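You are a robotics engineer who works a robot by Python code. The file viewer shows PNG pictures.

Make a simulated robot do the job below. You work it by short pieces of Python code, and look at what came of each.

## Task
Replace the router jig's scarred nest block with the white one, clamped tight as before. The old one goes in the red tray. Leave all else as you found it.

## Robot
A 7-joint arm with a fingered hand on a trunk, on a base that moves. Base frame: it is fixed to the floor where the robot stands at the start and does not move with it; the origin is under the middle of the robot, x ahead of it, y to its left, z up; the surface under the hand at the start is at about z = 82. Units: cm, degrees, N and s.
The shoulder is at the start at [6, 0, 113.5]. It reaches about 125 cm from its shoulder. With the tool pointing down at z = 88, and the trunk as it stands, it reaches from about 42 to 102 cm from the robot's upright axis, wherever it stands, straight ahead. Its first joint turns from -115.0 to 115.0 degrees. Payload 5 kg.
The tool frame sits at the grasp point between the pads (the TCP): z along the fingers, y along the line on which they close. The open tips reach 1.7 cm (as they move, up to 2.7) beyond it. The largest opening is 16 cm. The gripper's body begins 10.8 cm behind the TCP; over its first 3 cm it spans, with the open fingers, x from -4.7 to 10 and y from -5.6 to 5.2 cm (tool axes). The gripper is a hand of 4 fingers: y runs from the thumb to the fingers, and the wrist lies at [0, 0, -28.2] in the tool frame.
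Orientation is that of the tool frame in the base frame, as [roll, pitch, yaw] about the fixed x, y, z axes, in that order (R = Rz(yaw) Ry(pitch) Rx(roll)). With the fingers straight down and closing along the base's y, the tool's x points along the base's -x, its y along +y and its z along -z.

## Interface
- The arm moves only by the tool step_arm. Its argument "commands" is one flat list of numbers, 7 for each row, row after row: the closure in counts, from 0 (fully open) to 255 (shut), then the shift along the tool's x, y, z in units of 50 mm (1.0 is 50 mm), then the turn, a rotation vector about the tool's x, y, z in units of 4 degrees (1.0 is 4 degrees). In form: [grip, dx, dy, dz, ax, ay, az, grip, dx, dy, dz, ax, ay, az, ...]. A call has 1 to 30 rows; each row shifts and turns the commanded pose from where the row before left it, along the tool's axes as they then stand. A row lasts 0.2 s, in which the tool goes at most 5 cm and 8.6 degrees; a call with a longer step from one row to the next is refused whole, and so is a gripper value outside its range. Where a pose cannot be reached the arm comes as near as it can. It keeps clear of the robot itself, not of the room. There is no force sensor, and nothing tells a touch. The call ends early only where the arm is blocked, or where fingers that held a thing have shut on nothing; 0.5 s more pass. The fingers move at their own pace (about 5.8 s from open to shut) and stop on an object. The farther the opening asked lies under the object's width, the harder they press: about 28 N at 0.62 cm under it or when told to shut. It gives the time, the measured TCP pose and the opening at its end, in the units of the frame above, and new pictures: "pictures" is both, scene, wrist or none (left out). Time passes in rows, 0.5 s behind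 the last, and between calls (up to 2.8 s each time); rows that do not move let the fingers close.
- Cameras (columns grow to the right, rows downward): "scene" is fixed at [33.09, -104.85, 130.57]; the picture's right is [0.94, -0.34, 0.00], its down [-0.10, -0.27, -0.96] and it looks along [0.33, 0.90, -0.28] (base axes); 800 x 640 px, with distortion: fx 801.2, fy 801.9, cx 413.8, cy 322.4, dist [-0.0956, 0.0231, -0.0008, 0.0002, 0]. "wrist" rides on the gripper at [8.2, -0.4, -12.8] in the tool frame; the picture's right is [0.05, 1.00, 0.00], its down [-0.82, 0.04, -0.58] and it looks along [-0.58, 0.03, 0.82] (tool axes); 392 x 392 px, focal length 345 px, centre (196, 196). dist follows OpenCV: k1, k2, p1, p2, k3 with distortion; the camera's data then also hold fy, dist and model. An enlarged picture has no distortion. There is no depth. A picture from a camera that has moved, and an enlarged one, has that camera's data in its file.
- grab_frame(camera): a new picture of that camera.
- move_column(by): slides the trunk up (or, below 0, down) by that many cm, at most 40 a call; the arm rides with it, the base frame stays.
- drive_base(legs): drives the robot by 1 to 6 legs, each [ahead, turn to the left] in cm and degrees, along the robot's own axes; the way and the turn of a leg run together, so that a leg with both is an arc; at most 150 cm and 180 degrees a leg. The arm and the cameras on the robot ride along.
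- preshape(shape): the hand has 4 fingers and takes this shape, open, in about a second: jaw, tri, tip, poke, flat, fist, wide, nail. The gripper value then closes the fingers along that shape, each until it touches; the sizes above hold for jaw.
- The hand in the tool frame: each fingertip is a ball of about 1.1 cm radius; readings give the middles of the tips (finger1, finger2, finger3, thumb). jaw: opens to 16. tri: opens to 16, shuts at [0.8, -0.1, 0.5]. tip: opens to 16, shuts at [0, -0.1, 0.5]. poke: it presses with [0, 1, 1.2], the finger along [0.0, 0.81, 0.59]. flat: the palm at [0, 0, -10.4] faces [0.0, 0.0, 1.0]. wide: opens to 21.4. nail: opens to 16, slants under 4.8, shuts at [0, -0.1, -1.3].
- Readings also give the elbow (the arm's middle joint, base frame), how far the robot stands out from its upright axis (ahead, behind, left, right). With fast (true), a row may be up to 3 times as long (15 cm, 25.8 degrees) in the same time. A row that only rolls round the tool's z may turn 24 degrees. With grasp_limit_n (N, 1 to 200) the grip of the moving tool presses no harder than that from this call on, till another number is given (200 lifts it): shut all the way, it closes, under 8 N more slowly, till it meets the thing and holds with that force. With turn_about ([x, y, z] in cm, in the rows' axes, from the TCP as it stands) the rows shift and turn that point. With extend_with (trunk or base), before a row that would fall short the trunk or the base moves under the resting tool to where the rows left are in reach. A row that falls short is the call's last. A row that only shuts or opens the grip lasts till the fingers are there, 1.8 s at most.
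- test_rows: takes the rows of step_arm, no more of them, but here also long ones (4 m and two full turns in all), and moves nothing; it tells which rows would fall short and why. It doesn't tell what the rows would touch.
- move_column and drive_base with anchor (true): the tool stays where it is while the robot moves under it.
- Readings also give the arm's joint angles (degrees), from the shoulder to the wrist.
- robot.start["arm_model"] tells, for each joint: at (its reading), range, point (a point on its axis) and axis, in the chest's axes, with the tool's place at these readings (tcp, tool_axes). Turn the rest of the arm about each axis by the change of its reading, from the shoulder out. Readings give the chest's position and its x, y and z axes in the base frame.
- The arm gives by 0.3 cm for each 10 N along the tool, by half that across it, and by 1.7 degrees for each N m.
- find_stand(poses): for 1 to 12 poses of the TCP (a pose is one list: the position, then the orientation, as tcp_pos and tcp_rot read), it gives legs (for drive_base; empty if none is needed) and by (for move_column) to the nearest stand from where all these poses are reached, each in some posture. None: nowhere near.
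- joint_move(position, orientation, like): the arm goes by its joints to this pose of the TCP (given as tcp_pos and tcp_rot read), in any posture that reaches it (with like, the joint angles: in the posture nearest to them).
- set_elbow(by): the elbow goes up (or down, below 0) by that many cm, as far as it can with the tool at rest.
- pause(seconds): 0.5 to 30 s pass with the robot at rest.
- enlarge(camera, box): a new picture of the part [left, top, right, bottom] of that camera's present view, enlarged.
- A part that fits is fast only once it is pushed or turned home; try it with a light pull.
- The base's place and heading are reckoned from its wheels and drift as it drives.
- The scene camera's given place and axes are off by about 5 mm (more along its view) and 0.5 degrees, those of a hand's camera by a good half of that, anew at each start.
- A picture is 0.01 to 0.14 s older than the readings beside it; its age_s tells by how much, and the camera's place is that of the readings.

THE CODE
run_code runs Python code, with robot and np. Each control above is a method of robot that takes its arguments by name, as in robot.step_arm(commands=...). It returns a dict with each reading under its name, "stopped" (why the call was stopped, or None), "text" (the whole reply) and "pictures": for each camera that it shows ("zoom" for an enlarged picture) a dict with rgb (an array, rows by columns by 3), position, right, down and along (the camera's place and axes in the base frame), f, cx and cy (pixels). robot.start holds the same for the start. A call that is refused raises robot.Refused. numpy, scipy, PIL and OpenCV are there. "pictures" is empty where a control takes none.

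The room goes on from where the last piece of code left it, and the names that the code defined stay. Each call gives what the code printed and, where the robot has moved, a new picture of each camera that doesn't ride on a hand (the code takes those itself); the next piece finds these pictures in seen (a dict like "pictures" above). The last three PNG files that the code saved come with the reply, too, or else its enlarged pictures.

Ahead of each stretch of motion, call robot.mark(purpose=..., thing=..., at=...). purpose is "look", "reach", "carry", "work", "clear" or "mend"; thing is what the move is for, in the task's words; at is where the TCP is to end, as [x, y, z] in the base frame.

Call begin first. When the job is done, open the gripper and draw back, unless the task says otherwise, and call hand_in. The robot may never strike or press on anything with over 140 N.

Request:
begin()

```text
The code runs in /workdir/runs/start0.
t: 0.0
tcp_pos: [46.95, 43.3, 108.91]
tcp_rot: [180.0, 0.0, 179.9]
opening: 16.03
shape: jaw
fingertips: [[3.04, 9.05, 0.71], [0.04, 9.03, 0.71], [-2.98, 9.01, 0.72], [0.06, -9.18, 0.36]]
joint angles: [-26.3, 19.0, 24.6, 107.1, -9.4, 55.9, -35.0]
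elbow: [23.15, 10.51, 159.13]
trunk travel left (down, up): [-49.0, 50.0]
robot x, y, heading: [0.07, 0.32, -0.2]
stands out: [53.4, 31.0, 53.6, 35.0]
chest position: [0.07, -0.01, 113.5]
chest axes: [[1.0, 0.0, -0.0001], [0.0, 1.0, -0.0002], [0.0001, 0.0002, 1.0]]
at 0 s; pictures: scene
```

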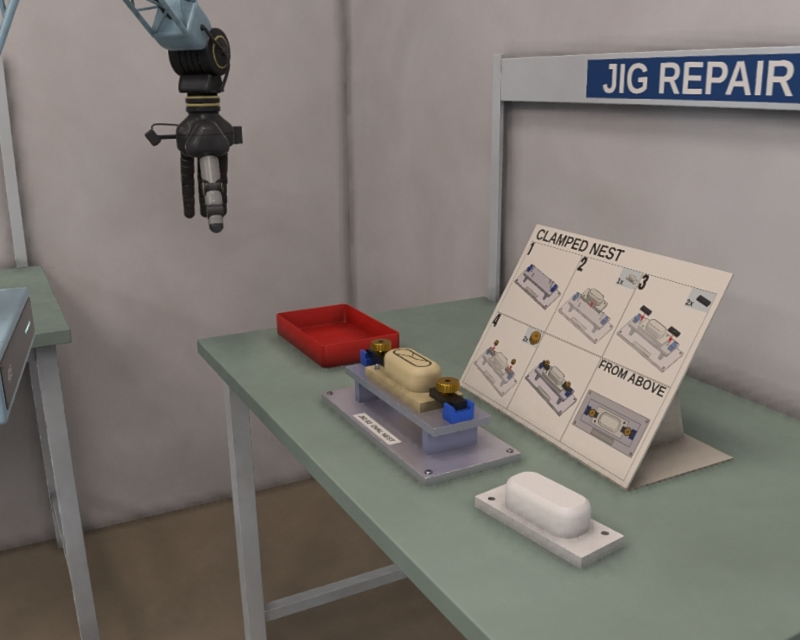

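```python
from PIL import Image
import json
def save(p,name):
    Image.fromarray(p['rgb']).save(name)
print({k:v for k,v in robot.start.items() if k not in('pictures',)})
Z={}
for n,b in dict(jig=[320,310,530,490],card=[455,215,745,495],white=[465,450,635,580]).items():
    r=robot.enlarge(camera='scene',box=b); Z[n]=r['pictures']['zoom']; save(Z[n],n+'.png')
    print({k:(v if k!='rgb' else v.shape) for k,v in Z[n].items()})
```

```text
{'stopped': None, 'text': 't: 0.0\ntcp_pos: [46.95, 43.3, 108.91]\ntcp_rot: [180.0, 0.0, 179.9]\nopening: 16.03\nshape: jaw\nfingertips: [[3.04, 9.05, 0.71], [0.04, 9.03, 0.71], [-2.98, 9.01, 0.72], [0.06, -9.18, 0.36]]\njoint angles: [-26.3, 19.0, 24.6, 107.1, -9.4, 55.9, -35.0]\nelbow: [23.15, 10.51, 159.13]\ntrunk travel left (down, up): [-49.0, 50.0]\nrobot x, y, heading: [0.07, 0.32, -0.2]\nstands out: [53.4, 31.0, 53.6, 35.0]\nchest position: [0.07, -0.01, 113.5]\nchest axes: [[1.0, 0.0, -0.0001], [0.0, 1.0, -0.0002], [0.0001, 0.0002, 1.0]]', 't': 0.0, 'tcp_pos': [46.95, 43.3, 108.91], 'tcp_rot': [180.0, 0.0, 179.9], 'opening': 16.03, 'shape': 'jaw', 'fingertips': [[3.04, 9.05, 0.71], [0.04, 9.03, 0.71], [-2.98, 9.01, 0.72], [0.06, -9.18, 0.36]], 'joint angles': [-26.3, 19.0, 24.6, 107.1, -9.4, 55.9, -35.0], 'elbow': [23.15, 10.51, 159.13], 'trunk travel left (down, up)': [-49.0, 50.0], 'robot x, y, heading': [0.07, 0.32, -0.2], 'stands out': [53.4, 31.0, 53.6, 35.0], 'chest position': [0.07, -0.01, 113.5], 'chest axes': [[1.0, 0.0, -0.0001], [0.0, 1.0, -0.0002], [0.0001, 0.0002, 1.0]], 'arm_model': {'at': [-26.34, 19.03, 24.58, 107.06, -9.43, 55.89, -34.96], 'range': [[-112.0, 112.0], [-18.0, 155.0], [-147.0, 147.0], [2.0, 147.0], [-164.0, 164.0], [-115.0, 115.0], [-172.0, 172.0]], 'point': [[5.99, -0.02, -9.99], [5.99, -0.02, 0.01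], [10.37, 2.14, 14.17], [23.11, 10.45, 45.92], [32.05, 22.01, 41.18], [46.92, 43.27, 23.62], [46.92, 43.27, 16.62]], 'axis': [[0.0001, 0.0002, -1.0], [-0.4437, 0.8962, 0.0002], [0.2921, 0.1445, 0.9454], [-0.7559, 0.6405, 0.1357], [0.4744, 0.6787, -0.5606], [-0.8196, 0.573, 0.0001], [0.0001, 0.0002, -1.0]], 'slides': [False, False, False, False, False, False, False], 'tcp': [46.92, 43.28, -4.55], 'tool_axes': [[-1.0, 0.0, -0.0001], [0.0, 1.0, 0.0002], [0.0001, 0.0002, -1.0]]}}
{'position': array([  33.09, -104.85,  130.57]), 'right': array([ 0.9405, -0.3398,  0.    ]), 'down': array([-0.096 , -0.2656, -0.9593]), 'along': array([ 0.326 ,  0.9022, -0.2824]), 'f': 2833.4, 'cx': 360.0, 'cy': 43.7, 'age_s': 0.023, 'rgb': (640, 800, 3)}
{'position': array([  33.09, -104.85,  130.57]), 'right': array([ 0.9405, -0.3398,  0.    ]), 'down': array([-0.096 , -0.2656, -0.9593]), 'along': array([ 0.326 ,  0.9022, -0.2824]), 'f': 1797.6, 'cx': -25.7, 'cy': 244.5, 'age_s': 0.023, 'rgb': (640, 800, 3)}
{'position': array([  33.09, -104.85,  130.57]), 'right': array([ 0.9405, -0.3398,  0.    ]), 'down': array([-0.096 , -0.2656, -0.9593]), 'along': array([ 0.326 ,  0.9022, -0.2824]), 'f': 3690.4, 'cx': -236.7, 'cy': -578.2, 'age_s': 0.023, 'rgb': (640, 800, 3)}
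at 0 s; pictures: jig.png, card.png, white.png
```

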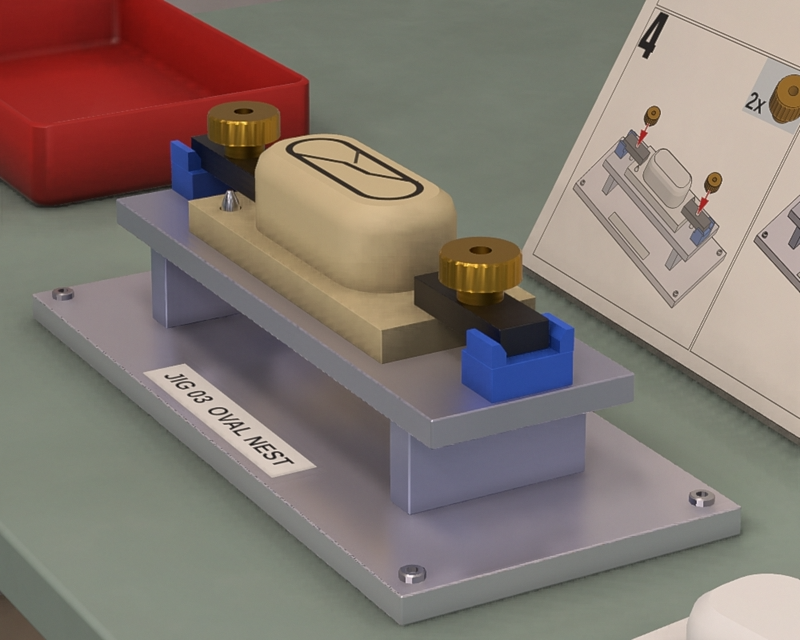

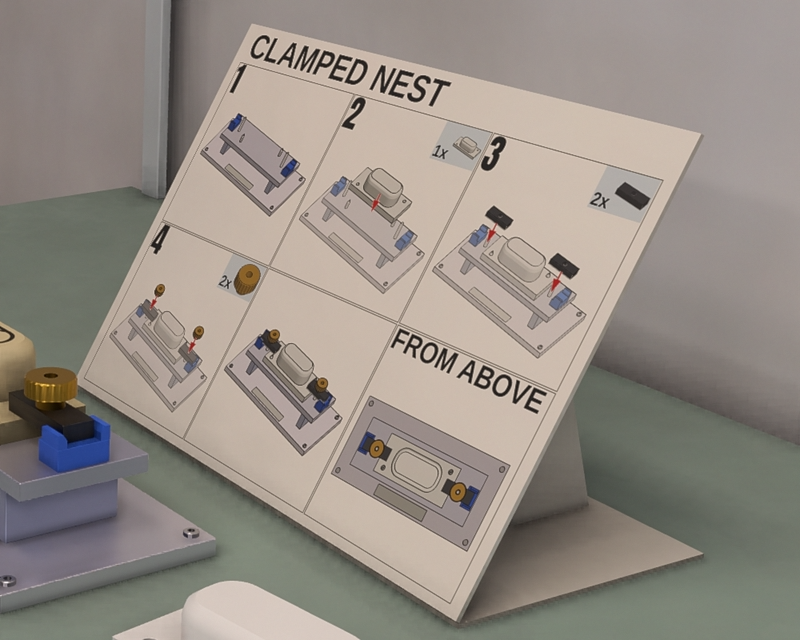

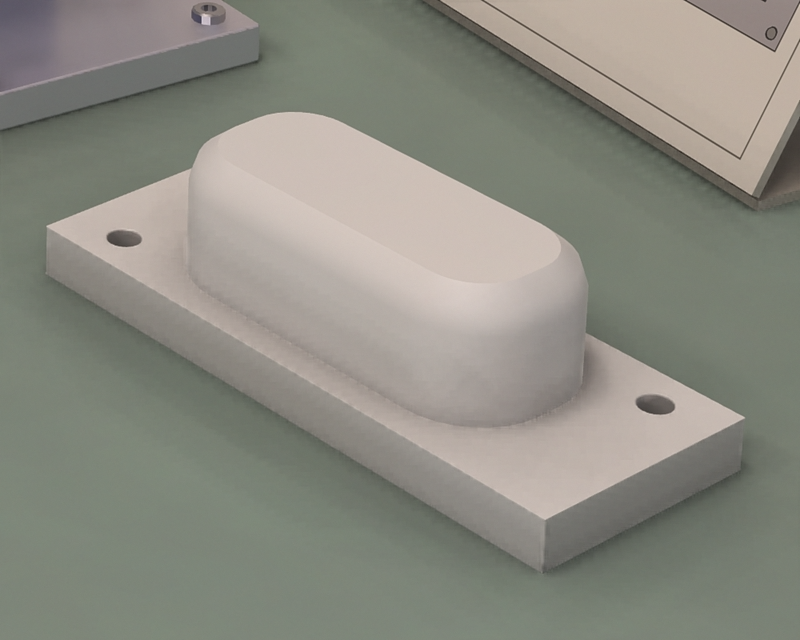

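```python
for n,b in dict(c1=[505,245,625,345],c2=[605,275,725,375],c3=[520,350,660,465]).items():
    r=robot.enlarge(camera='scene',box=b); Z[n]=r['pictures']['zoom']; save(Z[n],n+'.png')
```

```text
at 0 s; pictures: c1.png, c2.png, c3.png
```

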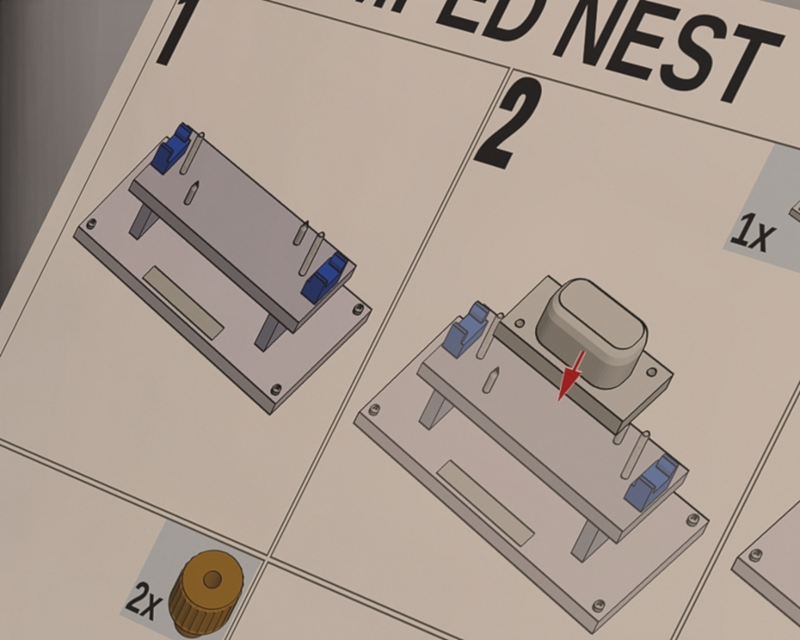

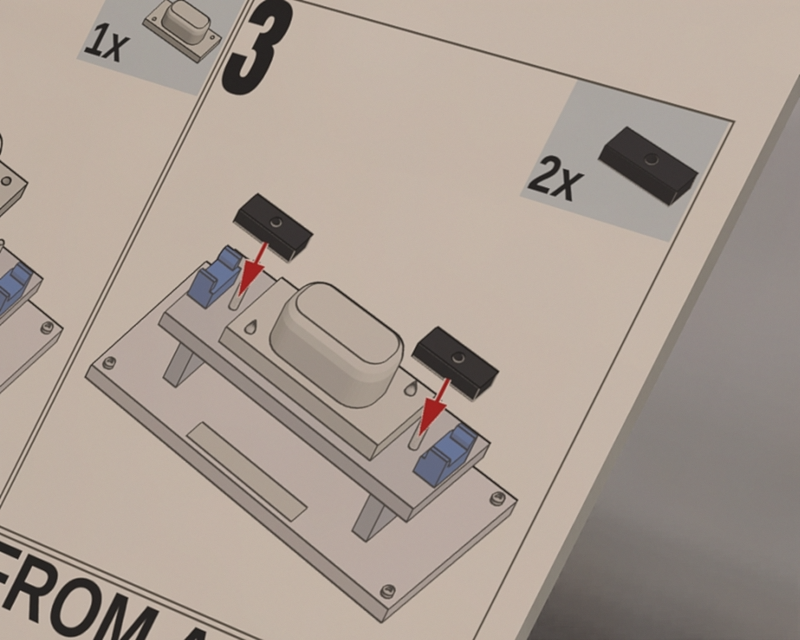

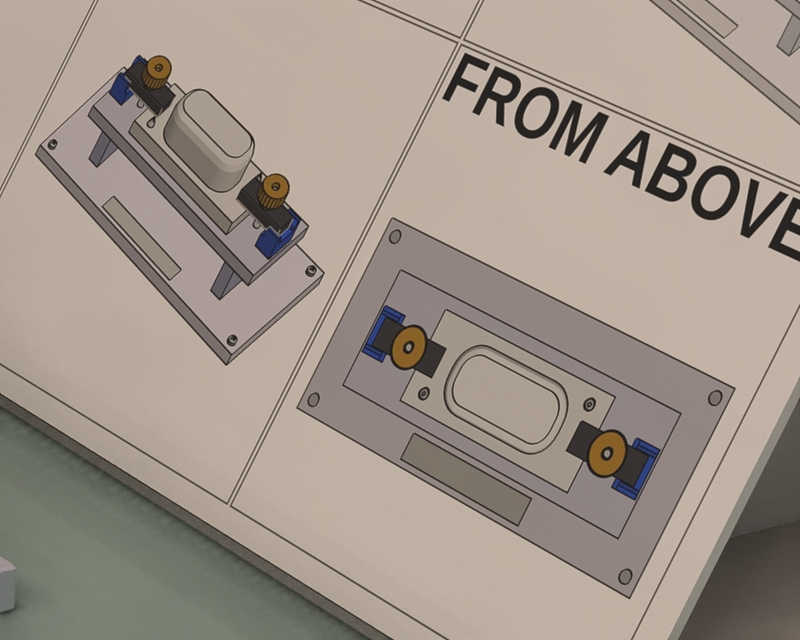

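```python
for n,b in dict(nearc=[410,365,490,429],farc=[345,325,425,389]).items():
    r=robot.enlarge(camera='scene',box=b); Z[n]=r['pictures']['zoom']; save(Z[n],n+'.png')
r=robot.grab_frame(camera='wrist'); w0=r['pictures']['wrist']; save(w0,'w0.png'); print({k:(v if k!='rgb' else v.shape) for k,v in w0.items()})
```

```text
{'position': array([ 38.67,  42.81, 121.66]), 'right': array([-5.260e-02,  9.987e-01,  9.000e-04]), 'down': array([0.815 , 0.0424, 0.5778]), 'along': array([ 0.577 ,  0.0311, -0.8161]), 'f': 344.9, 'cx': 196.0, 'cy': 196.0, 'age_s': 0.03, 'rgb': (392, 392, 3)}
at 0 s; pictures: nearc.png, farc.png, w0.png
```

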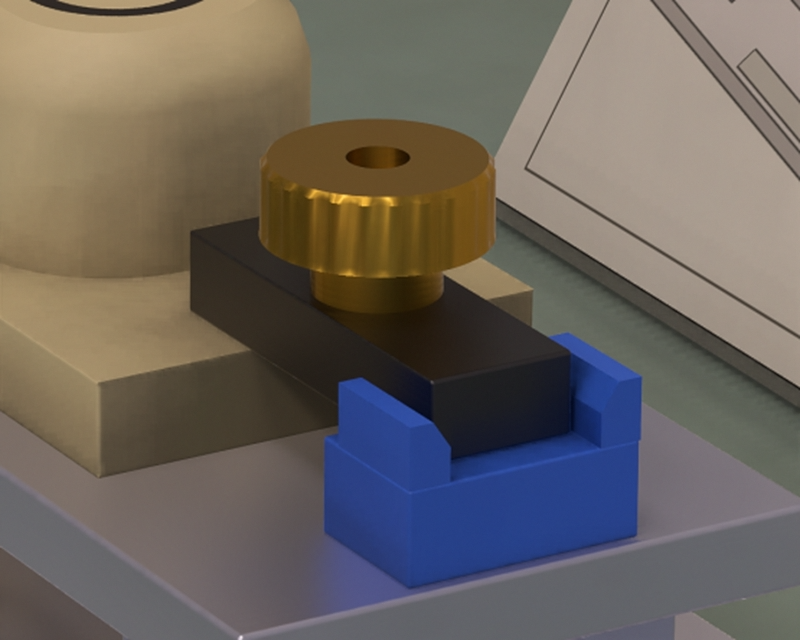

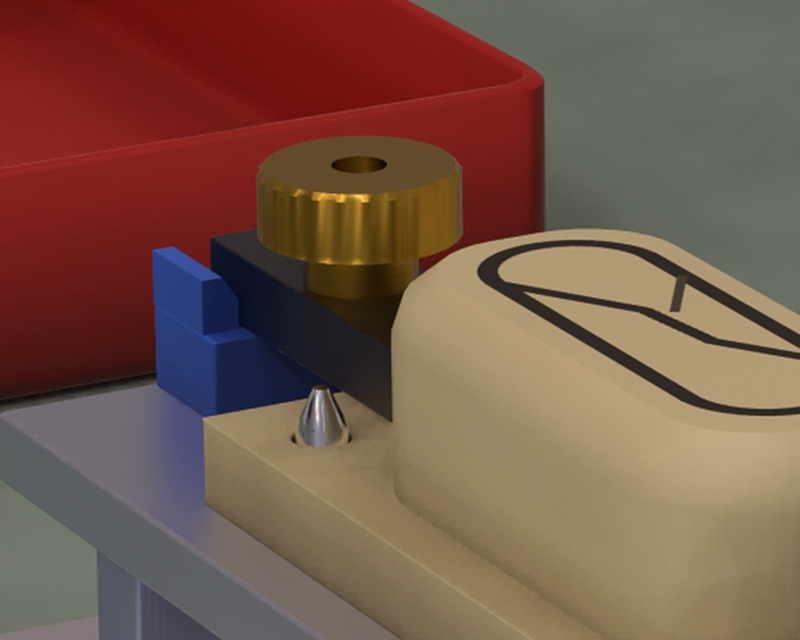

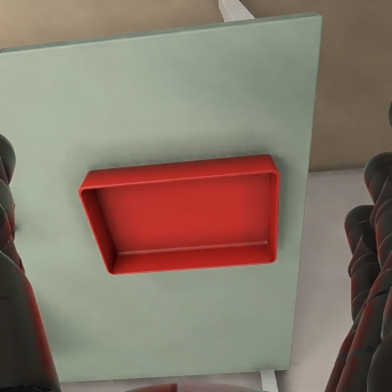

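```python
import cv2
from scipy.spatial.transform import Rotation as Rot
from scipy.optimize import least_squares
np.set_printoptions(precision=2,suppress=True)
S0=robot.start['pictures']['scene']
print({k:(v if k!='rgb' else v.shape) for k,v in S0.items()})
def ray(p,u,v):
    if 'dist' in p and p['dist'] is not None:
        K=np.array([[p['f'],0,p['cx']],[0,p.get('fy',p['f']),p['cy']],[0,0,1]])
        x,y=cv2.undistortPoints(np.array([[[u,v]]],float),K,np.array(p['dist'],float))[0,0]
    else:
        x=(u-p['cx'])/p['f']; y=(v-p['cy'])/p['f']
    d=np.array(p['along'])+x*np.array(p['right'])+y*np.array(p['down'])
    return np.array(p['position'],float),d/np.linalg.norm(d)
def onz(p,u,v,z):
    o,d=ray(p,u,v); return o+d*(z-o[2])/d[2]
def proj(p,P):
    P=np.atleast_2d(P)-np.array(p['position'])
    x=P@p['right'];y=P@p['down'];z=P@p['along']
    x=x/z;y=y/z
    if 'dist' in p and p['dist'] is not None:
        k1,k2,p1,p2,k3=p['dist'];r2=x*x+y*y
        x,y=x*(1+k1*r2+k2*r2*r2)+2*p1*x*y+p2*(r2+2*x*x),y*(1+k1*r2+k2*r2*r2)+p1*(r2+2*y*y)+2*p2*x*y
    return np.c_[x*p['f']+p['cx'],y*p.get('fy',p['f'])+p['cy']]
def tri(*obs):
    A=np.zeros((3,3));b=np.zeros(3);rs=[]
    for p,u,v in obs:
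        o,d=ray(p,u,v);M=np.eye(3)-np.outer(d,d);A+=M;b+=M@o;rs.append((o,M))
    X=np.linalg.solve(A,b)
    return X,[float(round(np.linalg.norm(M@(X-o)),2)) for o,M in rs]
def above(p,u,v,xy):
    o,d=ray(p,u,v); t=((np.array(xy[:2])-o[:2])@d[:2])/(d[:2]@d[:2]); return o+t*d
print('table corner',tri((S0,197.5,341.5),(w0,322,16)))
print('tray',tri((S0,277,314),(w0,278,171)),tri((S0,322,343.5),(w0,80,187)),tri((S0,399,332),(w0,109,274)),tri((S0,346,304),(w0,276,262)))
J=Z['jig'];W=Z['white']
for n,(u,v) in dict(a=(402,625),b=(741,532),c=(34,316)).items(): print('jigbase',n,onz(J,u,v,82))
print(above(J,402,598,onz(J,402,625,82)))
for n,(u,v) in dict(a=(544,572),b=(741,467),c=(46,273)).items(): print('white',n,onz(W,u,v,82))
print(above(W,545,519,onz(W,544,572,82)))
```

```text
{'position': array([  33.09, -104.85,  130.57]), 'right': array([ 0.94, -0.34,  0.  ]), 'down': array([-0.1 , -0.27, -0.96]), 'along': array([ 0.33,  0.9 , -0.28]), 'f': 801.2, 'cx': 413.8, 'cy': 322.4, 'fy': 801.9, 'dist': array([-0.1 ,  0.02, -0.  ,  0.  ,  0.  ]), 'model': 'radial', 'age_s': 0.023, 'rgb': (640, 800, 3)}
table corner (array([43.86, 56.53, 80.65]), [0.33, 0.33])
tray (array([60.25, 54.03, 85.52]), [0.25, 0.25]) (array([63.76, 29.61, 86.04]), [0.43, 0.43]) (array([79.32, 31.78, 86.02]), [0.26, 0.26]) (array([75.83, 56.73, 85.55]), [0.18, 0.18])
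jigbase a [ 65.55 -19.44  82.  ]
jigbase b [ 80.38 -16.9   82.  ]
jigbase c [60.13 13.89 82.  ]
[ 65.54 -19.44  83.07]
white a [ 74.45 -42.4   82.  ]
white b [ 81.12 -40.25  82.  ]
white c [ 69.34 -26.27  82.  ]
[ 74.4  -42.37  83.36]
at 0 s; pictures: none, as the robot has not moved
```

```python
N=Z['nearc'];F=Z['farc']
names=['cx','cy','th','bl','bw','bh','pl','pw','pz','pt','kl','kw','kh','su','nz','sl','sw','sh','pu','pv','pinz','hu0','hu1','hw']
x0=[70.25,-1.5,9.3,16.9,7.5,1.0,13,4.5,88,1,8.5,3.5,1.4,10,92.5,3,1,1,7,2,90.5,11.5,13.5,1.8]
def model(x,TZ=82):
    d=dict(zip(names,x));t=np.radians(d['th'])
    U=np.array([-np.sin(t),np.cos(t),0]);V=np.array([np.cos(t),np.sin(t),0]);C=np.array([d['cx'],d['cy'],0])
    P=lambda u,v,z:C+u*U+v*V+[0,0,z]
    g=type('o',(),d)
    return [(J,(402,625),P(-g.bl,-g.bw,TZ)),(J,(741,532),P(-g.bl,g.bw,TZ)),(J,(34,316),P(g.bl,-g.bw,TZ)),
     (J,(402,598),P(-g.bl,-g.bw,TZ+g.bh)),(J,(741,507),P(-g.bl,g.bw,TZ+g.bh)),(J,(33,294),P(g.bl,-g.bw,TZ+g.bh)),
     (J,(432,421),P(-g.pl,-g.pw,g.pz)),(J,(634,373),P(-g.pl,g.pw,g.pz)),(J,(117,201),P(g.pl,-g.pw,g.pz)),(J,(432,448),P(-g.pl,-g.pw,g.pz-g.pt)),
     (N,(100,381),P(-g.kl,-g.kw,g.pz+g.kh)),(N,(101,476),P(-g.kl,-g.kw,g.pz)),(N,(532,290),P(-g.kl,g.kw,g.pz+g.kh)),(F,(205,417),P(g.kl,-g.kw,g.pz+g.kh)),(F,(206,503),P(g.kl,-g.kw,g.pz)),
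     (N,(378,157),P(-g.su,0,g.nz)),(F,(359,164),P(g.su,0,g.nz)),
     (N,(191,231),P(-g.su+g.sl,-g.sw,g.pz+g.kh+g.sh)),(N,(191,309),P(-g.su+g.sl,-g.sw,g.pz+g.kh)),(N,(433,381),P(-g.su-g.sl,-g.sw,g.pz+g.kh+g.sh)),(N,(570,350),P(-g.su-g.sl,g.sw,g.pz+g.kh+g.sh)),(F,(211,237),P(g.su+g.sl,-g.sw,g.pz+g.kh+g.sh)),
     (F,(320,386),P(g.pu,-g.pv,g.pinz)),(F,(322,438),P(g.pu,-g.pv,g.pz+g.kh)),
     (N,(413,586),P(-g.hu1,-g.hw,g.pz)),(N,(637,533),P(-g.hu1,g.hw,g.pz)),(N,(325,531),P(-g.hu0,-g.hw,g.pz)),(N,(414,491),P(-g.hu1,-g.hw,g.pz+g.kh))]
res=lambda x:np.concatenate([(proj(p,P)[0]-uv)*2833/p['f'] for p,uv,P in model(x)])
s=least_squares(res,x0);print({k:round(v,2) for k,v in zip(names,s.x)});print(s.fun)
C=Z['card']
a=onz(C,80,381,82);b=onz(C,459,622,82);print('card foot',a,b)
e=(a-b)/np.linalg.norm(a-b)
for P,(u,v) in ((a,(252,25)),(b,(701,133))):
    o,d=ray(C,u,v);print('card top',o+d*((P-o)@e)/(d@e))
g=dict(zip(names,s.x))
print('nut dia',np.linalg.norm(onz(N,260,165,g['nz'])-onz(N,496,165,g['nz'])),'hole',np.linalg.norm(onz(N,346,157,g['nz'])-onz(N,410,157,g['nz'])),'collar',np.linalg.norm(onz(N,311,157,g['nz'])-onz(N,444,157,g['nz'])))
print(onz(N,378,157,g['nz']),onz(F,359,164,g['nz']))
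for n,(u,v) in dict(a=(545,519),b=(745,417),c=(47,227),h1=(124,238),h2=(655,404)).items(): print('white',n,onz(W,u,v,83.38))
```

```text
{'cx': np.float64(70.18), 'cy': np.float64(-1.52), 'th': np.float64(9.4), 'bl': np.float64(16.87), 'bw': np.float64(7.46), 'bh': np.float64(1.06), 'pl': np.float64(13.83), 'pw': np.float64(4.47), 'pz': np.float64(88.11), 'pt': np.float64(1.13), 'kl': np.float64(8.41), 'kw': np.float64(3.48), 'kh': np.float64(1.41), 'su': np.float64(9.89), 'nz': np.float64(92.62), 'sl': np.float64(3.15), 'sw': np.float64(1.09), 'sh': np.float64(1.18), 'pu': np.float64(6.74), 'pv': np.float64(2.35), 'pinz': np.float64(90.36), 'hu0': np.float64(11.45), 'hu1': np.float64(13.65), 'hw': np.float64(1.76)}
[ 0.16 -0.84 -1.17  0.8  -1.43  0.09  0.28 -0.69 -0.11  0.44 -1.19  0.39
  0.01 -1.36  0.2  -0.42 -0.23 -2.26 -0.21 -0.    0.3   0.18 -0.13  0.71
  0.58 -0.3   0.33  0.35  0.53  0.63  0.62 -0.28  1.18  0.32  0.22 -0.27
  0.05  0.32 -0.03 -0.08  0.68  0.16  0.49  0.23  0.23 -0.   -0.23  0.
 -0.44  1.05 -0.55  1.42 -0.    0.   -0.29 -0.5 ]
card foot [84.23 13.01 82.  ] [ 89.25 -29.08  82.  ]
card top [ 98.56  14.72 108.17]
card top [103.73 -27.36 108.46]
nut dia 3.1744004574634745 hole 0.8632024268204105 collar 1.793842543236163
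[ 71.77 -11.3   92.62] [68.54  8.3  92.62]
white a [ 74.38 -42.39  83.38]
white b [ 81.08 -40.3   83.38]
white c [ 69.31 -26.33  83.38]
white h1 [ 70.94 -27.54  83.38]
white h2 [ 79.4  -39.08  83.38]
at 0 s; pictures: none, as the robot has not moved
```

```python
wc=np.array([75.18,-33.31]);t=np.radians(17.5);WU=np.array([-np.sin(t),np.cos(t)]);WV=np.array([np.cos(t),np.sin(t)])
def wl(P): return np.array([(P[:2]-wc)@WU,(P[:2]-wc)@WV])
print('boss foot',[wl(onz(W,u,v,83.38)) for u,v in [(190,277),(205,293),(300,350),(420,415),(480,428),(540,417),(572,402),(583,385)]])
for z in (86.6,86.9,87.2):
    print(z,[wl(onz(W,u,v,z)) for u,v in [(219,147),(240,125),(290,112),(340,121),(440,172),(545,226),(561,247),(535,273),(480,283),(435,272),(330,217)]])
print('edge',onz(S0,197.5,341.5,82),onz(S0,490,638,82))
print('tray',[onz(S0,u,v,86.1) for u,v in [(277,314),(322,343.5),(399,332),(346,304)]], onz(J,45,206,82), above(J,42,126,onz(J,45,206,82)))
def Rm(rpy): return Rot.from_euler('xyz',rpy,degrees=True)
def Rd(yaw): return Rm([180,0,yaw])
st=dict(p=np.array(robot.start['tcp_pos']),yaw=179.9,g=0)
def rows_to(wps,vmax=4.0,wmax=8.0,start=None):
    """waypoints (pos,yaw,grip[,n]); tool stays vertical"""
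    s=dict(start or st);rows=[]
    for w in wps:
        p=np.array(w[0],float) if w[0] is not None else s['p'];yaw=s['yaw'] if w[1] is None else w[1];gr=s['g'] if w[2] is None else w[2]
        n=w[3] if len(w)>3 else max(1,int(np.ceil(max(np.linalg.norm(p-s['p'])/vmax,abs(yaw-s['yaw'])/wmax)-1e-6)))
        dp=(p-s['p'])/n;dy=(yaw-s['yaw'])/n
        for i in range(n):
            d=Rd(s['yaw']+dy*i).inv().apply(dp)/5
            rows.append([gr,*d,0,0,-dy/4])
        s=dict(p=p,yaw=yaw,g=gr)
    return rows,s
flat=lambda rows:[float(x) for r in rows for x in r]
rows,_=rows_to([([68.5,8.3,100],99.4,0)])
print(robot.test_rows(commands=flat(rows))['text'])
rows,_=rows_to([([68.5,8.3,100],-55,0)])
print(robot.test_rows(commands=flat(rows))['text'])
```

```text
boss foot [array([ 4.29, -2.34]), array([ 3.48, -2.59]), array([ 0.09, -2.66]), array([-3.72, -2.51]), array([-4.96, -1.81]), array([-5.5 , -0.32]), array([-5.52,  0.79]), array([-5.17,  1.59])]
86.6 [array([ 4.5 , -1.27]), array([ 5.04, -0.01]), array([4.77, 1.53]), array([3.64, 2.19]), array([0.2 , 2.18]), array([-3.24,  2.16]), array([-4.16,  1.67]), array([-4.61,  0.23]), array([-4.14, -1.16]), array([-3.14, -1.62]), array([ 0.24, -1.66])]
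86.9 [array([ 4.09, -1.69]), array([ 4.63, -0.43]), array([4.36, 1.1 ]), array([3.24, 1.75]), array([-0.19,  1.75]), array([-3.59,  1.72]), array([-4.51,  1.24]), array([-4.96, -0.19]), array([-4.49, -1.57]), array([-3.5 , -2.02]), array([-0.14, -2.07])]
87.2 [array([ 3.68, -2.1 ]), array([ 4.21, -0.85]), array([3.95, 0.66]), array([2.83, 1.32]), array([-0.57,  1.31]), array([-3.95,  1.29]), array([-4.86,  0.81]), array([-5.31, -0.61]), array([-4.84, -1.98]), array([-3.86, -2.43]), array([-0.52, -2.48])]
edge [43.89 52.28 82.  ] [ 60.68 -49.22  82.  ]
tray [array([60.19, 52.42, 86.1 ]), array([64.24, 30.17, 86.1 ]), array([79.62, 32.14, 86.1 ]), array([75.54, 55.19, 86.1 ])] [64.18 28.29 82.  ] [64.16 28.3  86.27]
every row is in reach
fingertips at the last pose, as now bent (base frame): [[76.9, 12.8, 99.3], [77.4, 9.8, 99.3], [77.9, 6.9, 99.3], [59.4, 6.8, 99.6]]
every row is in reach
fingertips at the last pose, as now bent (base frame): [[62.9, 0.7, 99.2], [61.2, 3.1, 99.2], [59.4, 5.6, 99.2], [76.1, 13.6, 99.5]]
at 0 s; pictures: scene
```

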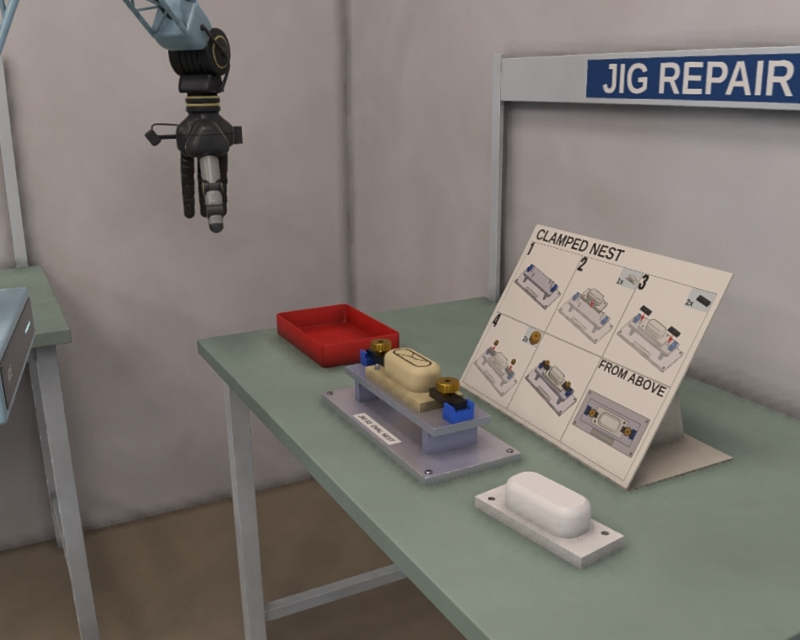

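```python
LOG=[]
def G(op): return float(np.clip(round(255*(1-op/16)),0,255))
def brief(r): print('t',r['t'],'pos',r['tcp_pos'],'rot',r['tcp_rot'],'open',r['opening'],'stop',r['stopped'],'\n tips',r['fingertips'],'\n q',r['joint angles'],'chest',r['chest position'])
def go(wps,vmax=4.0,wmax=8.0,pictures=None,quiet=False,**kw):
    global st,last
    rows,s=rows_to(wps,vmax,wmax)
    for i in range(0,len(rows),30):
        k=dict(kw)
        if pictures and i+30>=len(rows): k['pictures']=pictures
        r=robot.step_arm(commands=flat(rows[i:i+30]),**k);last=r;LOG.append(r)
        if r['stopped']:
            print('STOPPED',r['text']);st=dict(p=np.array(r['tcp_pos']),yaw=None,g=s['g']);return r
    st=s
    if not quiet: brief(r)
    return r
def zoom(cam,box,name):
    p=robot.enlarge(camera=cam,box=[int(round(b)) for b in box])['pictures']['zoom'];Z[name]=p;save(p,name+'.png');return p
robot.mark(purpose='reach',thing='far thumb nut of the clamp',at=[68.5,8.3,92.5])
r=robot.preshape(shape='tip');brief(r)
r=go([([65,15,104],99.4,G(9))],pictures='wrist')
w1=r['pictures']['wrist'];r1=r
zoom('wrist',[0,0,392,392],'w1');print({k:(v if k!='rgb' else v.shape) for k,v in Z['w1'].items()})
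```

```text
t 0.9 pos [46.95, 43.3, 108.91] rot [180.0, 0.0, 179.9] open 16.03 stop None 
 tips [[3.06, 11.78, -0.86], [0.04, 9.03, 0.71], [-3.07, 11.86, -0.9], [0.06, -9.27, 0.42]] 
 q [-26.3, 19.0, 24.6, 107.1, -9.4, 55.9, -35.0] chest [0.07, -0.0, 113.5]
t 3.9 pos [65.08, 15.02, 103.79] rot [179.9, 0.2, 99.4] open 9.0 stop None 
 tips [[2.97, 12.48, -1.46], [0.02, 5.46, 0.69], [-3.01, 12.5, -1.56], [-0.01, -5.86, 0.37]] 
 q [-12.7, 22.1, 2.1, 107.8, -1.3, 50.2, 6.1] chest [0.08, -0.04, 113.5]
{'position': array([ 63.23,  23.01, 116.45]), 'right': array([0.98, 0.21, 0.  ]), 'down': array([ 0.17, -0.8 ,  0.58]), 'along': array([ 0.12, -0.57, -0.81]), 'f': 344.9, 'cx': 196.0, 'cy': 196.0, 'age_s': 0.022, 'rgb': (392, 392, 3)}
at 4 s; pictures: scene, w1.png
```

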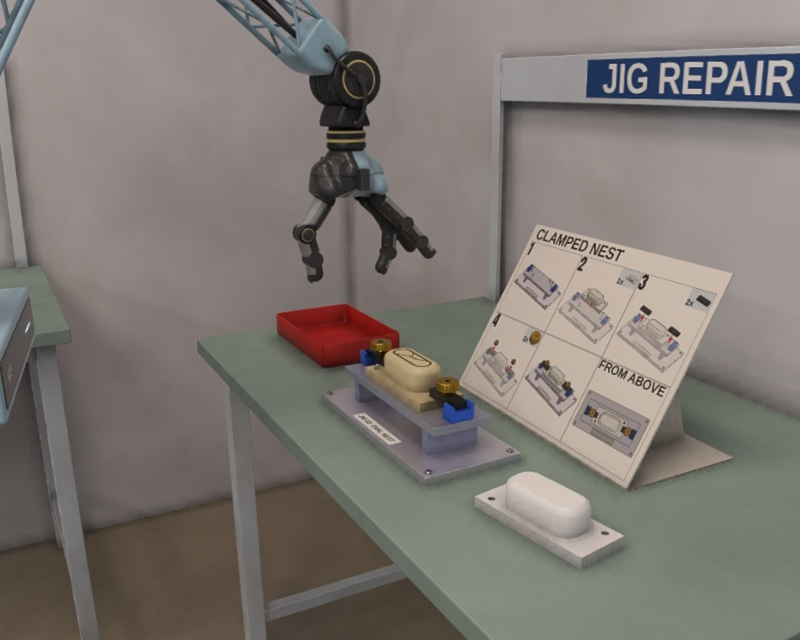

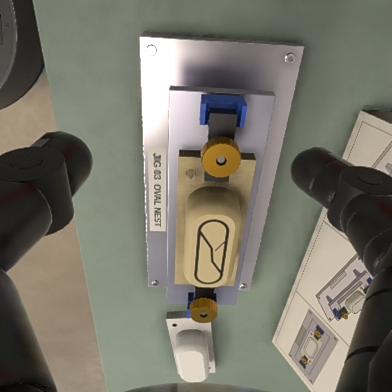

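```python
zoom('wrist',[160,80,285,205],'w1a');zoom('wrist',[140,265,265,390],'w1b');zoom('scene',[280,190,445,300],'hand1')
print({k:(v if k!='rgb' else v.shape) for k,v in Z['w1a'].items()})
print(proj(Z['w1a'],[68.54,8.3,92.62]),proj(Z['w1b'],[71.77,-11.3,92.62]))
def tips(r): return np.array(r['tcp_pos'])+Rm(r['tcp_rot']).apply(r['fingertips'])
print(proj(Z['hand1'],tips(r1)))
```

```text
{'position': array([ 63.23,  23.01, 116.45]), 'right': array([0.98, 0.21, 0.  ]), 'down': array([ 0.17, -0.8 ,  0.58]), 'along': array([ 0.12, -0.57, -0.81]), 'f': 1081.5, 'cx': 112.9, 'cy': 363.8, 'age_s': 0.022, 'rgb': (392, 392, 3)}
[[190.23 317.48]] [[202.86 188.16]]
[[614.05 317.23]
 [472.36 415.  ]
 [700.83 343.11]
 [155.7  442.89]]
at 4 s; pictures: w1a.png, w1b.png, hand1.png
```

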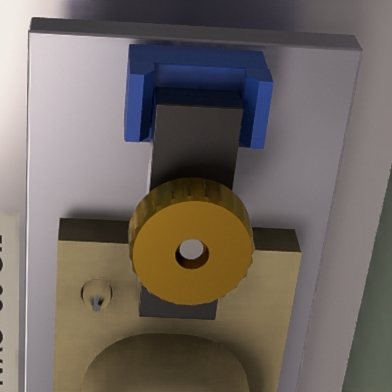

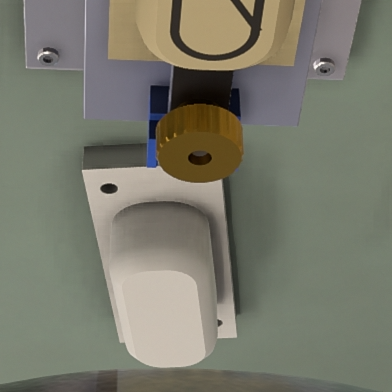

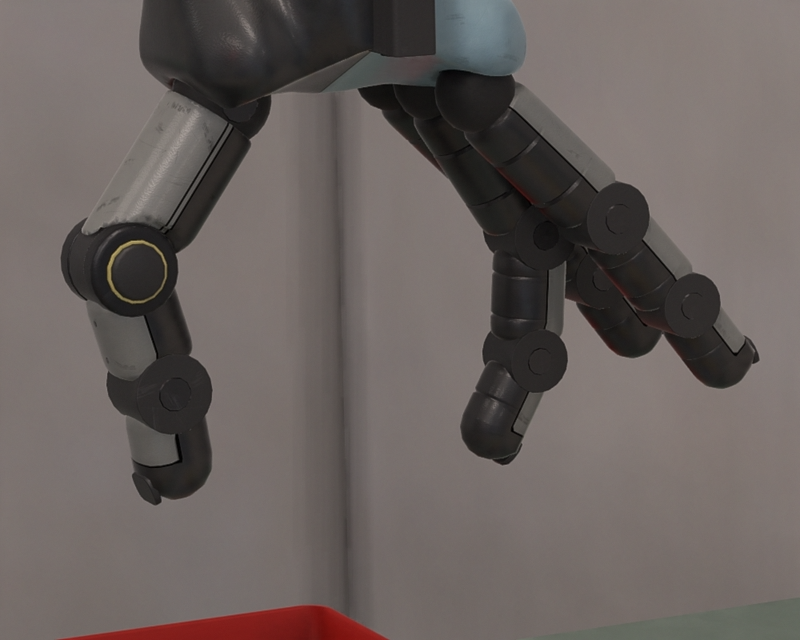

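```python
def cs(p,e):
    q=dict(p);R=Rot.from_rotvec(np.radians(e[3:6]));q['position']=np.array(p['position'])+e[:3]
    for k in('right','down','along'):q[k]=R.apply(p[k])
    return q
def cw(p,e):
    q=dict(p);B=np.array([p['right'],p['down'],p['along']]).T
    q['position']=np.array(p['position'])+B@e[:3];B2=B@Rot.from_rotvec(np.radians(e[3:6])).as_matrix()
    q['right'],q['down'],q['along']=B2.T
    return q
isS=lambda p:np.linalg.norm(np.array(p['position'])-S0['position'])<0.01
gn=names+['tz','wx','wy','wth']
gx=list(s.x)+[82,75.18,-33.31,17.5]
def feats(x):
    g=type('o',(),dict(zip(gn,x)));t=np.radians(g.th);tw=np.radians(g.wth)
    P=lambda u,v,z:np.array([g.cx-u*np.sin(t)+v*np.cos(t),g.cy+u*np.cos(t)+v*np.sin(t),z])
    Q=lambda u,v,z:np.array([g.wx-u*np.sin(tw)+v*np.cos(tw),g.wy+u*np.cos(tw)+v*np.sin(tw),z])
    f={}
    for a,su in(('F',1),('N',-1)):
        f['nut'+a]=P(su*g.su,0,g.nz);f['pin'+a]=P(su*g.pu,-su*g.pv,g.pinz);f['hole'+a]=P(su*g.pu,-su*g.pv,g.pz+g.kh);f['whole'+a]=Q(su*g.pu,-su*g.pv,g.tz+g.kh)
        for b,sv in(('L',-1),('R',1)):
            k=a+b
            f['b0'+k]=P(su*g.bl,sv*g.bw,g.tz);f['b1'+k]=P(su*g.bl,sv*g.bw,g.tz+g.bh)
            f['p1'+k]=P(su*g.pl,sv*g.pw,g.pz);f['p0'+k]=P(su*g.pl,sv*g.pw,g.pz-g.pt)
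            f['k0'+k]=P(su*g.kl,sv*g.kw,g.pz);f['k1'+k]=P(su*g.kl,sv*g.kw,g.pz+g.kh)
            f['w0'+k]=Q(su*g.kl,sv*g.kw,g.tz);f['w1'+k]=Q(su*g.kl,sv*g.kw,g.tz+g.kh)
            f['si1'+k]=P(su*(g.su-g.sl),sv*g.sw,g.pz+g.kh+g.sh);f['si0'+k]=P(su*(g.su-g.sl),sv*g.sw,g.pz+g.kh);f['so1'+k]=P(su*(g.su+g.sl),sv*g.sw,g.pz+g.kh+g.sh)
            f['ho0'+k]=P(su*g.hu1,sv*g.hw,g.pz);f['hi0'+k]=P(su*g.hu0,sv*g.hw,g.pz);f['ho1'+k]=P(su*g.hu1,sv*g.hw,g.pz+g.kh)
    return f
OBS=[]
def add(p,**kw):
    for k,v in kw.items(): OBS.append((p,k,np.array(v[:2],float),v[2] if len(v)>2 else 1.2))
add(J,b0NL=(402,625),b0NR=(741,532),b0FL=(34,316),b1NL=(402,598),b1NR=(741,507),b1FL=(33,294),p1NL=(432,421),p1NR=(634,373),p1FL=(117,200),p0NL=(432,448))
add(N,k1NL=(100,381,2),k0NL=(101,476,2),k1NR=(532,290,2),nutN=(378,157,1.5),si1NL=(191,231,3),si0NL=(191,309,3),so1NL=(433,381,3),so1NR=(570,350,3),ho0NL=(413,586,2),ho0NR=(637,533,2),hi0NL=(325,531,2),ho1NL=(414,491,2))
add(F,k1FL=(205,417,2),k0FL=(206,503,2),nutF=(359,164,1.5),so1FL=(211,237,3),pinF=(320,386,2),holeF=(322,438,3))
add(W,w0NL=(544,572),w0NR=(741,467),w0FL=(46,273),w1NL=(545,519),w1NR=(745,417),w1FL=(47,227),wholeF=(124,238),wholeN=(655,404))
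add(Z['w1a'],nutF=(192,254),p1FL=(28,31),p1FR=(362,50),k1FL=(58,239),k1FR=(301,252),k0FL=(60,218),k0FR=(297,230),si1FL=(139,316,2),si1FR=(215,319,2),pinF=(96,308,3))
add(Z['w1b'],nutN=(199.5,158),p1NL=(84,119),p1NR=(299,126),k1NL=(108,59),k1NR=(295,66),b1NL=(25,68),b1NR=(343,80),w1FL=(83,169),wholeF=(109,188))
FT=[]
T=tips(r1)
for i,uv in ((0,(633,328)),(1,(491,429)),(2,(722,357))): FT.append((Z['hand1'],T[i],np.array(uv,float),3))
def BA():
    global ES,EW,GX,FE,gg
    def res(x):
        es,ew,f=x[:6],x[6:12],feats(x[12:]);c={}
        def cam(p):
            if id(p) not in c:c[id(p)]=cs(p,es) if isS(p) else cw(p,ew)
            return c[id(p)]
        o=[(proj(cam(p),f[k])[0]-uv)/sg for p,k,uv,sg in OBS]+[(proj(cam(p),P)[0]-uv)/sg for p,P,uv,sg in FT]
        return np.concatenate(o+[es/[.5,.8,.5,.4,.4,.4],ew/[.25,.25,.35,.25,.25,.25]])
    s=least_squares(res,np.r_[np.zeros(12),gx]);ES,EW,GX=s.x[:6],s.x[6:12],s.x[12:];FE=feats(GX);gg=dict(zip(gn,GX))
    sd=np.sqrt(np.diag(np.linalg.inv(s.jac.T@s.jac)))
    print('ES',ES,'EW',EW,sd[:12]);print({k:(round(float(v),2),round(float(e),2)) for k,v,e in zip(gn,GX,sd[12:])})
    rr=s.fun[:-12].reshape(-1,2);print('rms',np.sqrt((rr**2).mean()),[(OBS[i][1] if i<len(OBS) else 'tip%d'%(i-len(OBS)),rr[i]) for i in range(len(rr)) if np.abs(rr[i]).max()>2])
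    print('nuts',FE['nutF'],FE['nutN'])
def cal(p): return cs(p,ES) if isS(p) else cw(p,EW)
BA()
```

```text
ES [-0.21  0.52  0.37  0.09  0.3   0.07] EW [ 0.16  0.12 -0.13 -0.06  0.07 -0.11] [0.37 0.66 0.21 0.06 0.09 0.16 0.14 0.21 0.17 0.11 0.14 0.16]
{'cx': (69.96, 0.11), 'cy': (0.09, 0.23), 'th': (9.25, 0.16), 'bl': (17.12, 0.1), 'bw': (7.52, 0.05), 'bh': (1.12, 0.03), 'pl': (14.05, 0.08), 'pw': (4.49, 0.03), 'pz': (88.11, 0.14), 'pt': (1.16, 0.05), 'kl': (8.55, 0.05), 'kw': (3.51, 0.02), 'kh': (1.38, 0.02), 'su': (10.08, 0.06), 'nz': (92.61, 0.12), 'sl': (3.19, 0.03), 'sw': (1.09, 0.02), 'sh': (1.2, 0.03), 'pu': (6.86, 0.05), 'pv': (2.32, 0.03), 'pinz': (90.32, 0.13), 'hu0': (11.68, 0.08), 'hu1': (13.9, 0.09), 'hw': (1.77, 0.02), 'tz': (81.87, 0.17), 'wx': (75.01, 0.18), 'wy': (-32.03, 0.3), 'wth': (17.35, 0.2)}
rms 0.5423195890207322 []
nuts [68.34 10.04 92.61] [71.58 -9.86 92.61]
at 4 s; pictures: none, as the robot has not moved
```

```python
def zat(cam,P,half,name):
    p=robot.grab_frame(camera=cam)['pictures'][cam];u,v=proj(cal(p),P)[0]
    hw=half*1.25 if cam=='scene' else half
    Wd,Ht=(800,640) if cam=='scene' else (392,392)
    u=np.clip(round(u),hw,Wd-hw);v=np.clip(round(v),half,Ht-half)
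    return zoom(cam,[u-hw,v-half,u+hw,v+half],name)
def mosaic(ns,name,k=1):
    im=np.hstack([Z[n]['rgb'] for n in ns])
    if k!=1: im=cv2.resize(im,None,fx=k,fy=k,interpolation=cv2.INTER_CUBIC)
    Image.fromarray(im).save(name+'.png')
def listf(n):
    p=Z[n];h,w=p['rgb'].shape[:2];print(n,{k:tuple(int(round(a)) for a in uv) for k in FE for uv in proj(cal(p),FE[k]) if 0<uv[0]<w and 0<uv[1]<h})
robot.mark(purpose='reach',thing='far thumb nut of the clamp',at=[68.3,10.0,92.6])
r2=go([([67.5,11,100],20,G(6))])
zat('wrist',FE['nutF']-[0,0,2.5],80,'w2a')
r3=go([([68.35,10.05,96.5],-58,G(4.8))])
zat('wrist',FE['nutF']-[0,0,2.5],80,'w3a')
zat('scene',FE['nutF']+[0,0,2],48,'s3')
listf('w2a');listf('w3a');print(proj(cal(Z['s3']),tips(r3)),proj(cal(Z['w3a']),tips(r3)))
```

```text
t 6.4 pos [67.56, 11.05, 99.87] rot [-179.9, 0.0, 20.2] open 5.99 stop None 
 tips [[2.97, 12.48, -1.46], [0.0, 3.99, 0.61], [-3.01, 12.5, -1.56], [-0.04, -4.2, 0.42]] 
 q [-22.0, 26.8, -15.1, 107.0, 9.4, 47.4, 71.8] chest [0.06, -0.03, 113.5]
t 8.9 pos [68.47, 10.12, 96.59] rot [179.9, -0.2, -58.0] open 4.94 stop None 
 tips [[2.97, 12.48, -1.46], [-0.04, 3.47, 0.63], [-3.01, 12.5, -1.56], [0.01, -3.73, 0.38]] 
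 q [-34.5, 33.1, -32.8, 107.0, 23.7, 46.9, 137.4] chest [0.06, 0.01, 113.5]
w2a {'nutF': (200, 229), 'pinF': (282, 301), 'holeF': (279, 289), 'p1FL': (34, 281), 'p0FL': (38, 266), 'k0FL': (211, 292), 'k1FL': (213, 312), 'si1FL': (297, 267), 'si0FL': (291, 251), 'so1FL': (72, 213), 'ho0FL': (54, 199), 'hi0FL': (127, 217), 'ho1FL': (49, 215), 'k0FR': (283, 60), 'k1FR': (290, 71), 'si1FR': (325, 193), 'si0FR': (318, 178), 'so1FR': (88, 132), 'ho0FR': (77, 75), 'hi0FR': (156, 96), 'ho1FR': (72, 87)}
w3a {'nutF': (195, 241), 'pinF': (350, 120), 'holeF': (345, 109), 'b0FL': (295, 349), 'b1FL': (297, 365), 'p1FL': (275, 346), 'p0FL': (272, 326), 'k0FL': (342, 172), 'k1FL': (350, 192), 'si1FL': (303, 102), 'si0FL': (298, 87), 'so1FL': (180, 328), 'ho0FL': (194, 307), 'hi0FL': (229, 244), 'ho1FL': (194, 332), 'k0FR': (92, 49), 'k1FR': (85, 64), 'si1FR': (214, 57), 'si0FR': (213, 43), 'so1FR': (102, 295), 'ho0FR': (79, 259), 'hi0FR': (110, 190), 'ho1FR': (73, 282)}
[[124.   323.84]
 [301.71 297.87]
 [-76.65 272.42]
 [502.72 219.91]] [[1032.41  259.1 ]
 [ 372.14  330.4 ]
 [ 840.61  548.37]
 [ -22.16  316.74]]
at 9 s; pictures: scene, w2a.png, w3a.png, s3.png
```

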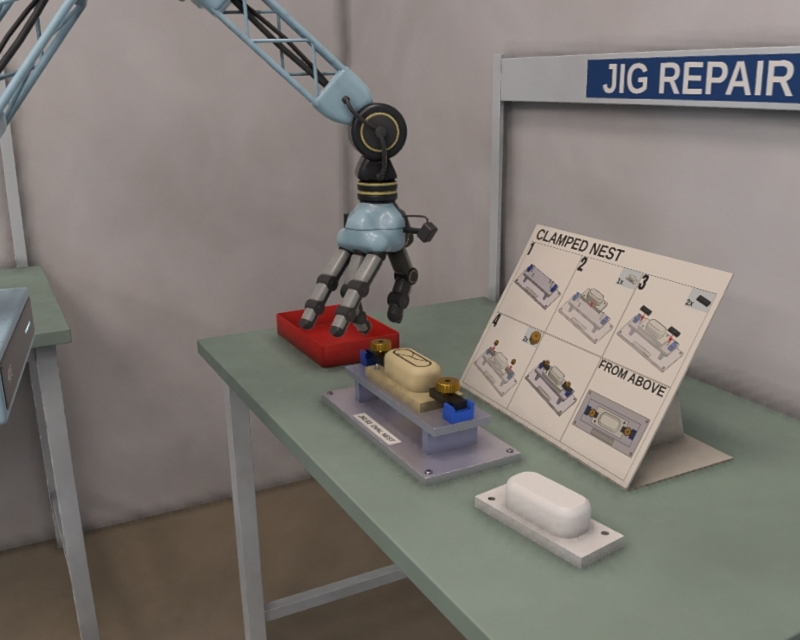

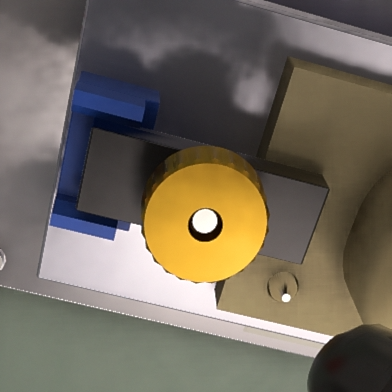

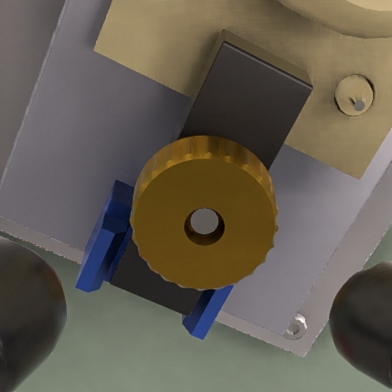

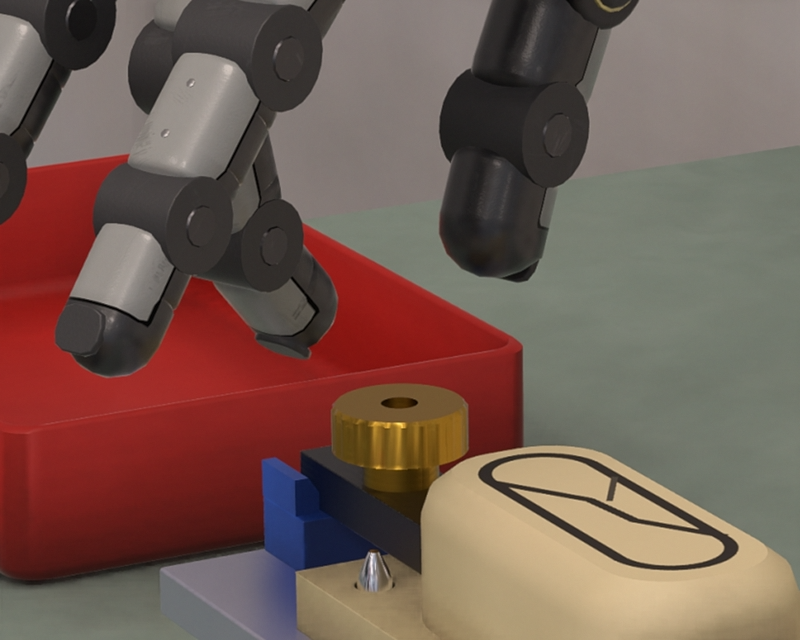

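```python
add(Z['w2a'],nutF=(205.5,224),pinF=(286,298),holeF=(283,287),p1FL=(38,276),k1FL=(217,309,2),si1FL=(302,263),si1FR=(329,189),k1FR=(295,68,2),so1FL=(77,208,2),so1FR=(92,127,2))
add(Z['w3a'],nutF=(204.5,226),pinF=(358,105,2),holeF=(354,94.5),k1FL=(359,179),k1FR=(94,49),si1FL=(313,88),si1FR=(224,42),so1FR=(110,281,2))
T=tips(r3)
FT+= [(Z['s3'],T[0],np.array([114,329.]),4),(Z['s3'],T[1],np.array([292,300.]),4),(Z['s3'],T[3],np.array([492,225.]),4)]
def BA():
    global ES,EW,GX,FE,gg
    key=lambda p:tuple(np.round(p['position'],2))
    views=sorted({key(o[0]) for o in OBS if not isS(o[0])});n=len(gn)
    def res(x):
        es,ew,f=x[:6],x[6:12],feats(x[12:12+n]);c={};nv=x[12+n:].reshape(-1,6)
        def cam(p):
            if id(p) not in c:c[id(p)]=cs(p,es) if isS(p) else cw(p,ew+nv[views.index(key(p))])
            return c[id(p)]
        o=[(proj(cam(p),f[k])[0]-uv)/sg for p,k,uv,sg in OBS]+[(proj(cam(p),P)[0]-uv)/sg for p,P,uv,sg in FT]
        return np.concatenate(o+[es/[.5,.8,.5,.4,.4,.4],ew/[.25,.25,.35,.25,.25,.25],(nv/[.04,.04,.04,.08,.08,.08]).ravel()])
    s=least_squares(res,np.r_[ES,EW,GX,np.zeros(6*len(views))]);ES,EW,GX=s.x[:6],s.x[6:12],s.x[12:12+n];FE=feats(GX);gg=dict(zip(gn,GX))
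    sd=np.sqrt(np.diag(np.linalg.inv(s.jac.T@s.jac)))
    print('ES',ES,'EW',EW,sd[:12]);print({k:(round(float(v),2),round(float(e),2)) for k,v,e in zip(gn,GX,sd[12:])})
    rr=s.fun[:2*(len(OBS)+len(FT))].reshape(-1,2);print('rms',np.sqrt((rr**2).mean()),[(OBS[i][1] if i<len(OBS) else 'tip%d'%(i-len(OBS)),rr[i]) for i in range(len(rr)) if np.abs(rr[i]).max()>2])
    print(s.x[12+n:].reshape(-1,6))
    print('nuts',FE['nutF'],FE['nutN'])
BA()
print('stud top',tri((cal(Z['w2a']),204.5,220),(cal(Z['w3a']),204.5,220),(cal(Z['w1a']),192,249)))
p=cal(Z['w3a']);print('nut dia',np.linalg.norm(onz(p,131,226,gg['nz'])-onz(p,279,226,gg['nz'])),'hole',np.linalg.norm(onz(p,184.5,226,gg['nz'])-onz(p,224.5,226,gg['nz'])))
print('head bottom',above(cal(F),257,236,FE['nutF']),'head top',above(cal(F),257,178,FE['nutF']))
```

```text
ES [0.12 0.74 0.37 0.09 0.34 0.14] EW [ 0.11  0.36 -0.11 -0.    0.12 -0.2 ] [0.3  0.48 0.19 0.06 0.09 0.15 0.06 0.06 0.1  0.11 0.14 0.15]
{'cx': (69.98, 0.04), 'cy': (-0.04, 0.05), 'th': (9.32, 0.15), 'bl': (17.05, 0.07), 'bw': (7.5, 0.04), 'bh': (1.12, 0.03), 'pl': (14.01, 0.06), 'pw': (4.47, 0.02), 'pz': (88.24, 0.07), 'pt': (1.15, 0.05), 'kl': (8.53, 0.03), 'kw': (3.49, 0.02), 'kh': (1.37, 0.01), 'su': (10.05, 0.04), 'nz': (92.73, 0.05), 'sl': (3.17, 0.02), 'sw': (1.08, 0.01), 'sh': (1.2, 0.02), 'pu': (6.84, 0.03), 'pv': (2.31, 0.02), 'pinz': (90.44, 0.06), 'hu0': (11.64, 0.07), 'hu1': (13.86, 0.06), 'hw': (1.76, 0.02), 'tz': (82.03, 0.09), 'wx': (75.04, 0.13), 'wy': (-32.03, 0.17), 'wth': (17.4, 0.19)}
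rms 0.5788747480876818 [('tip5', array([ 2.1 , -0.71]))]
[[ 0.01 -0.    0.02  0.    0.    0.01]
 [-0.05  0.01 -0.02 -0.01 -0.06 -0.02]
 [ 0.04 -0.   -0.    0.01  0.07 -0.01]]
nuts [68.35  9.87 92.73] [71.61 -9.96 92.73]
stud top (array([68.32,  9.87, 92.4 ]), [0.08, 0.06, 0.06])
nut dia 3.164846979326063 hole 0.8553610156439286
head bottom [66.81 10.33 91.59] head top [66.83 10.32 92.55]
at 9 s; pictures: none, as the robot has not moved
```

```python
st['p']=st['p']+[0.09,0.05,0.0]
NF=np.array([68.35,9.87,92.62]);NN=np.array([71.61,-9.96,92.62])
r4=go([(NF,None,G(4.6),3),(None,None,255,2)],grasp_limit_n=40)
BF=[350,322,410,370];BN=[418,361,478,409]
zat('wrist',FE['nutF'],85,'w4');zoom('scene',[340,310,420,374],'s4')
print(tips(r4)[[1,3]],proj(cal(Z['w4']),FE['nutF']))
```

```text
t 11.8 pos [68.27, 9.72, 92.49] rot [179.9, 0.1, -57.8] open 2.71 stop None 
 tips [[2.98, 10.46, -0.11], [0.0, 2.25, 0.67], [-3.04, 10.5, -0.12], [0.02, -2.56, 0.38]] 
 q [-32.7, 36.0, -30.9, 108.0, 26.1, 43.2, 135.2] chest [0.09, -0.0, 113.5]
[[66.36  8.52 91.82]
 [70.45 11.07 92.11]] [[195.38 196.38]]
at 12 s; pictures: scene, w4.png, s4.png
```

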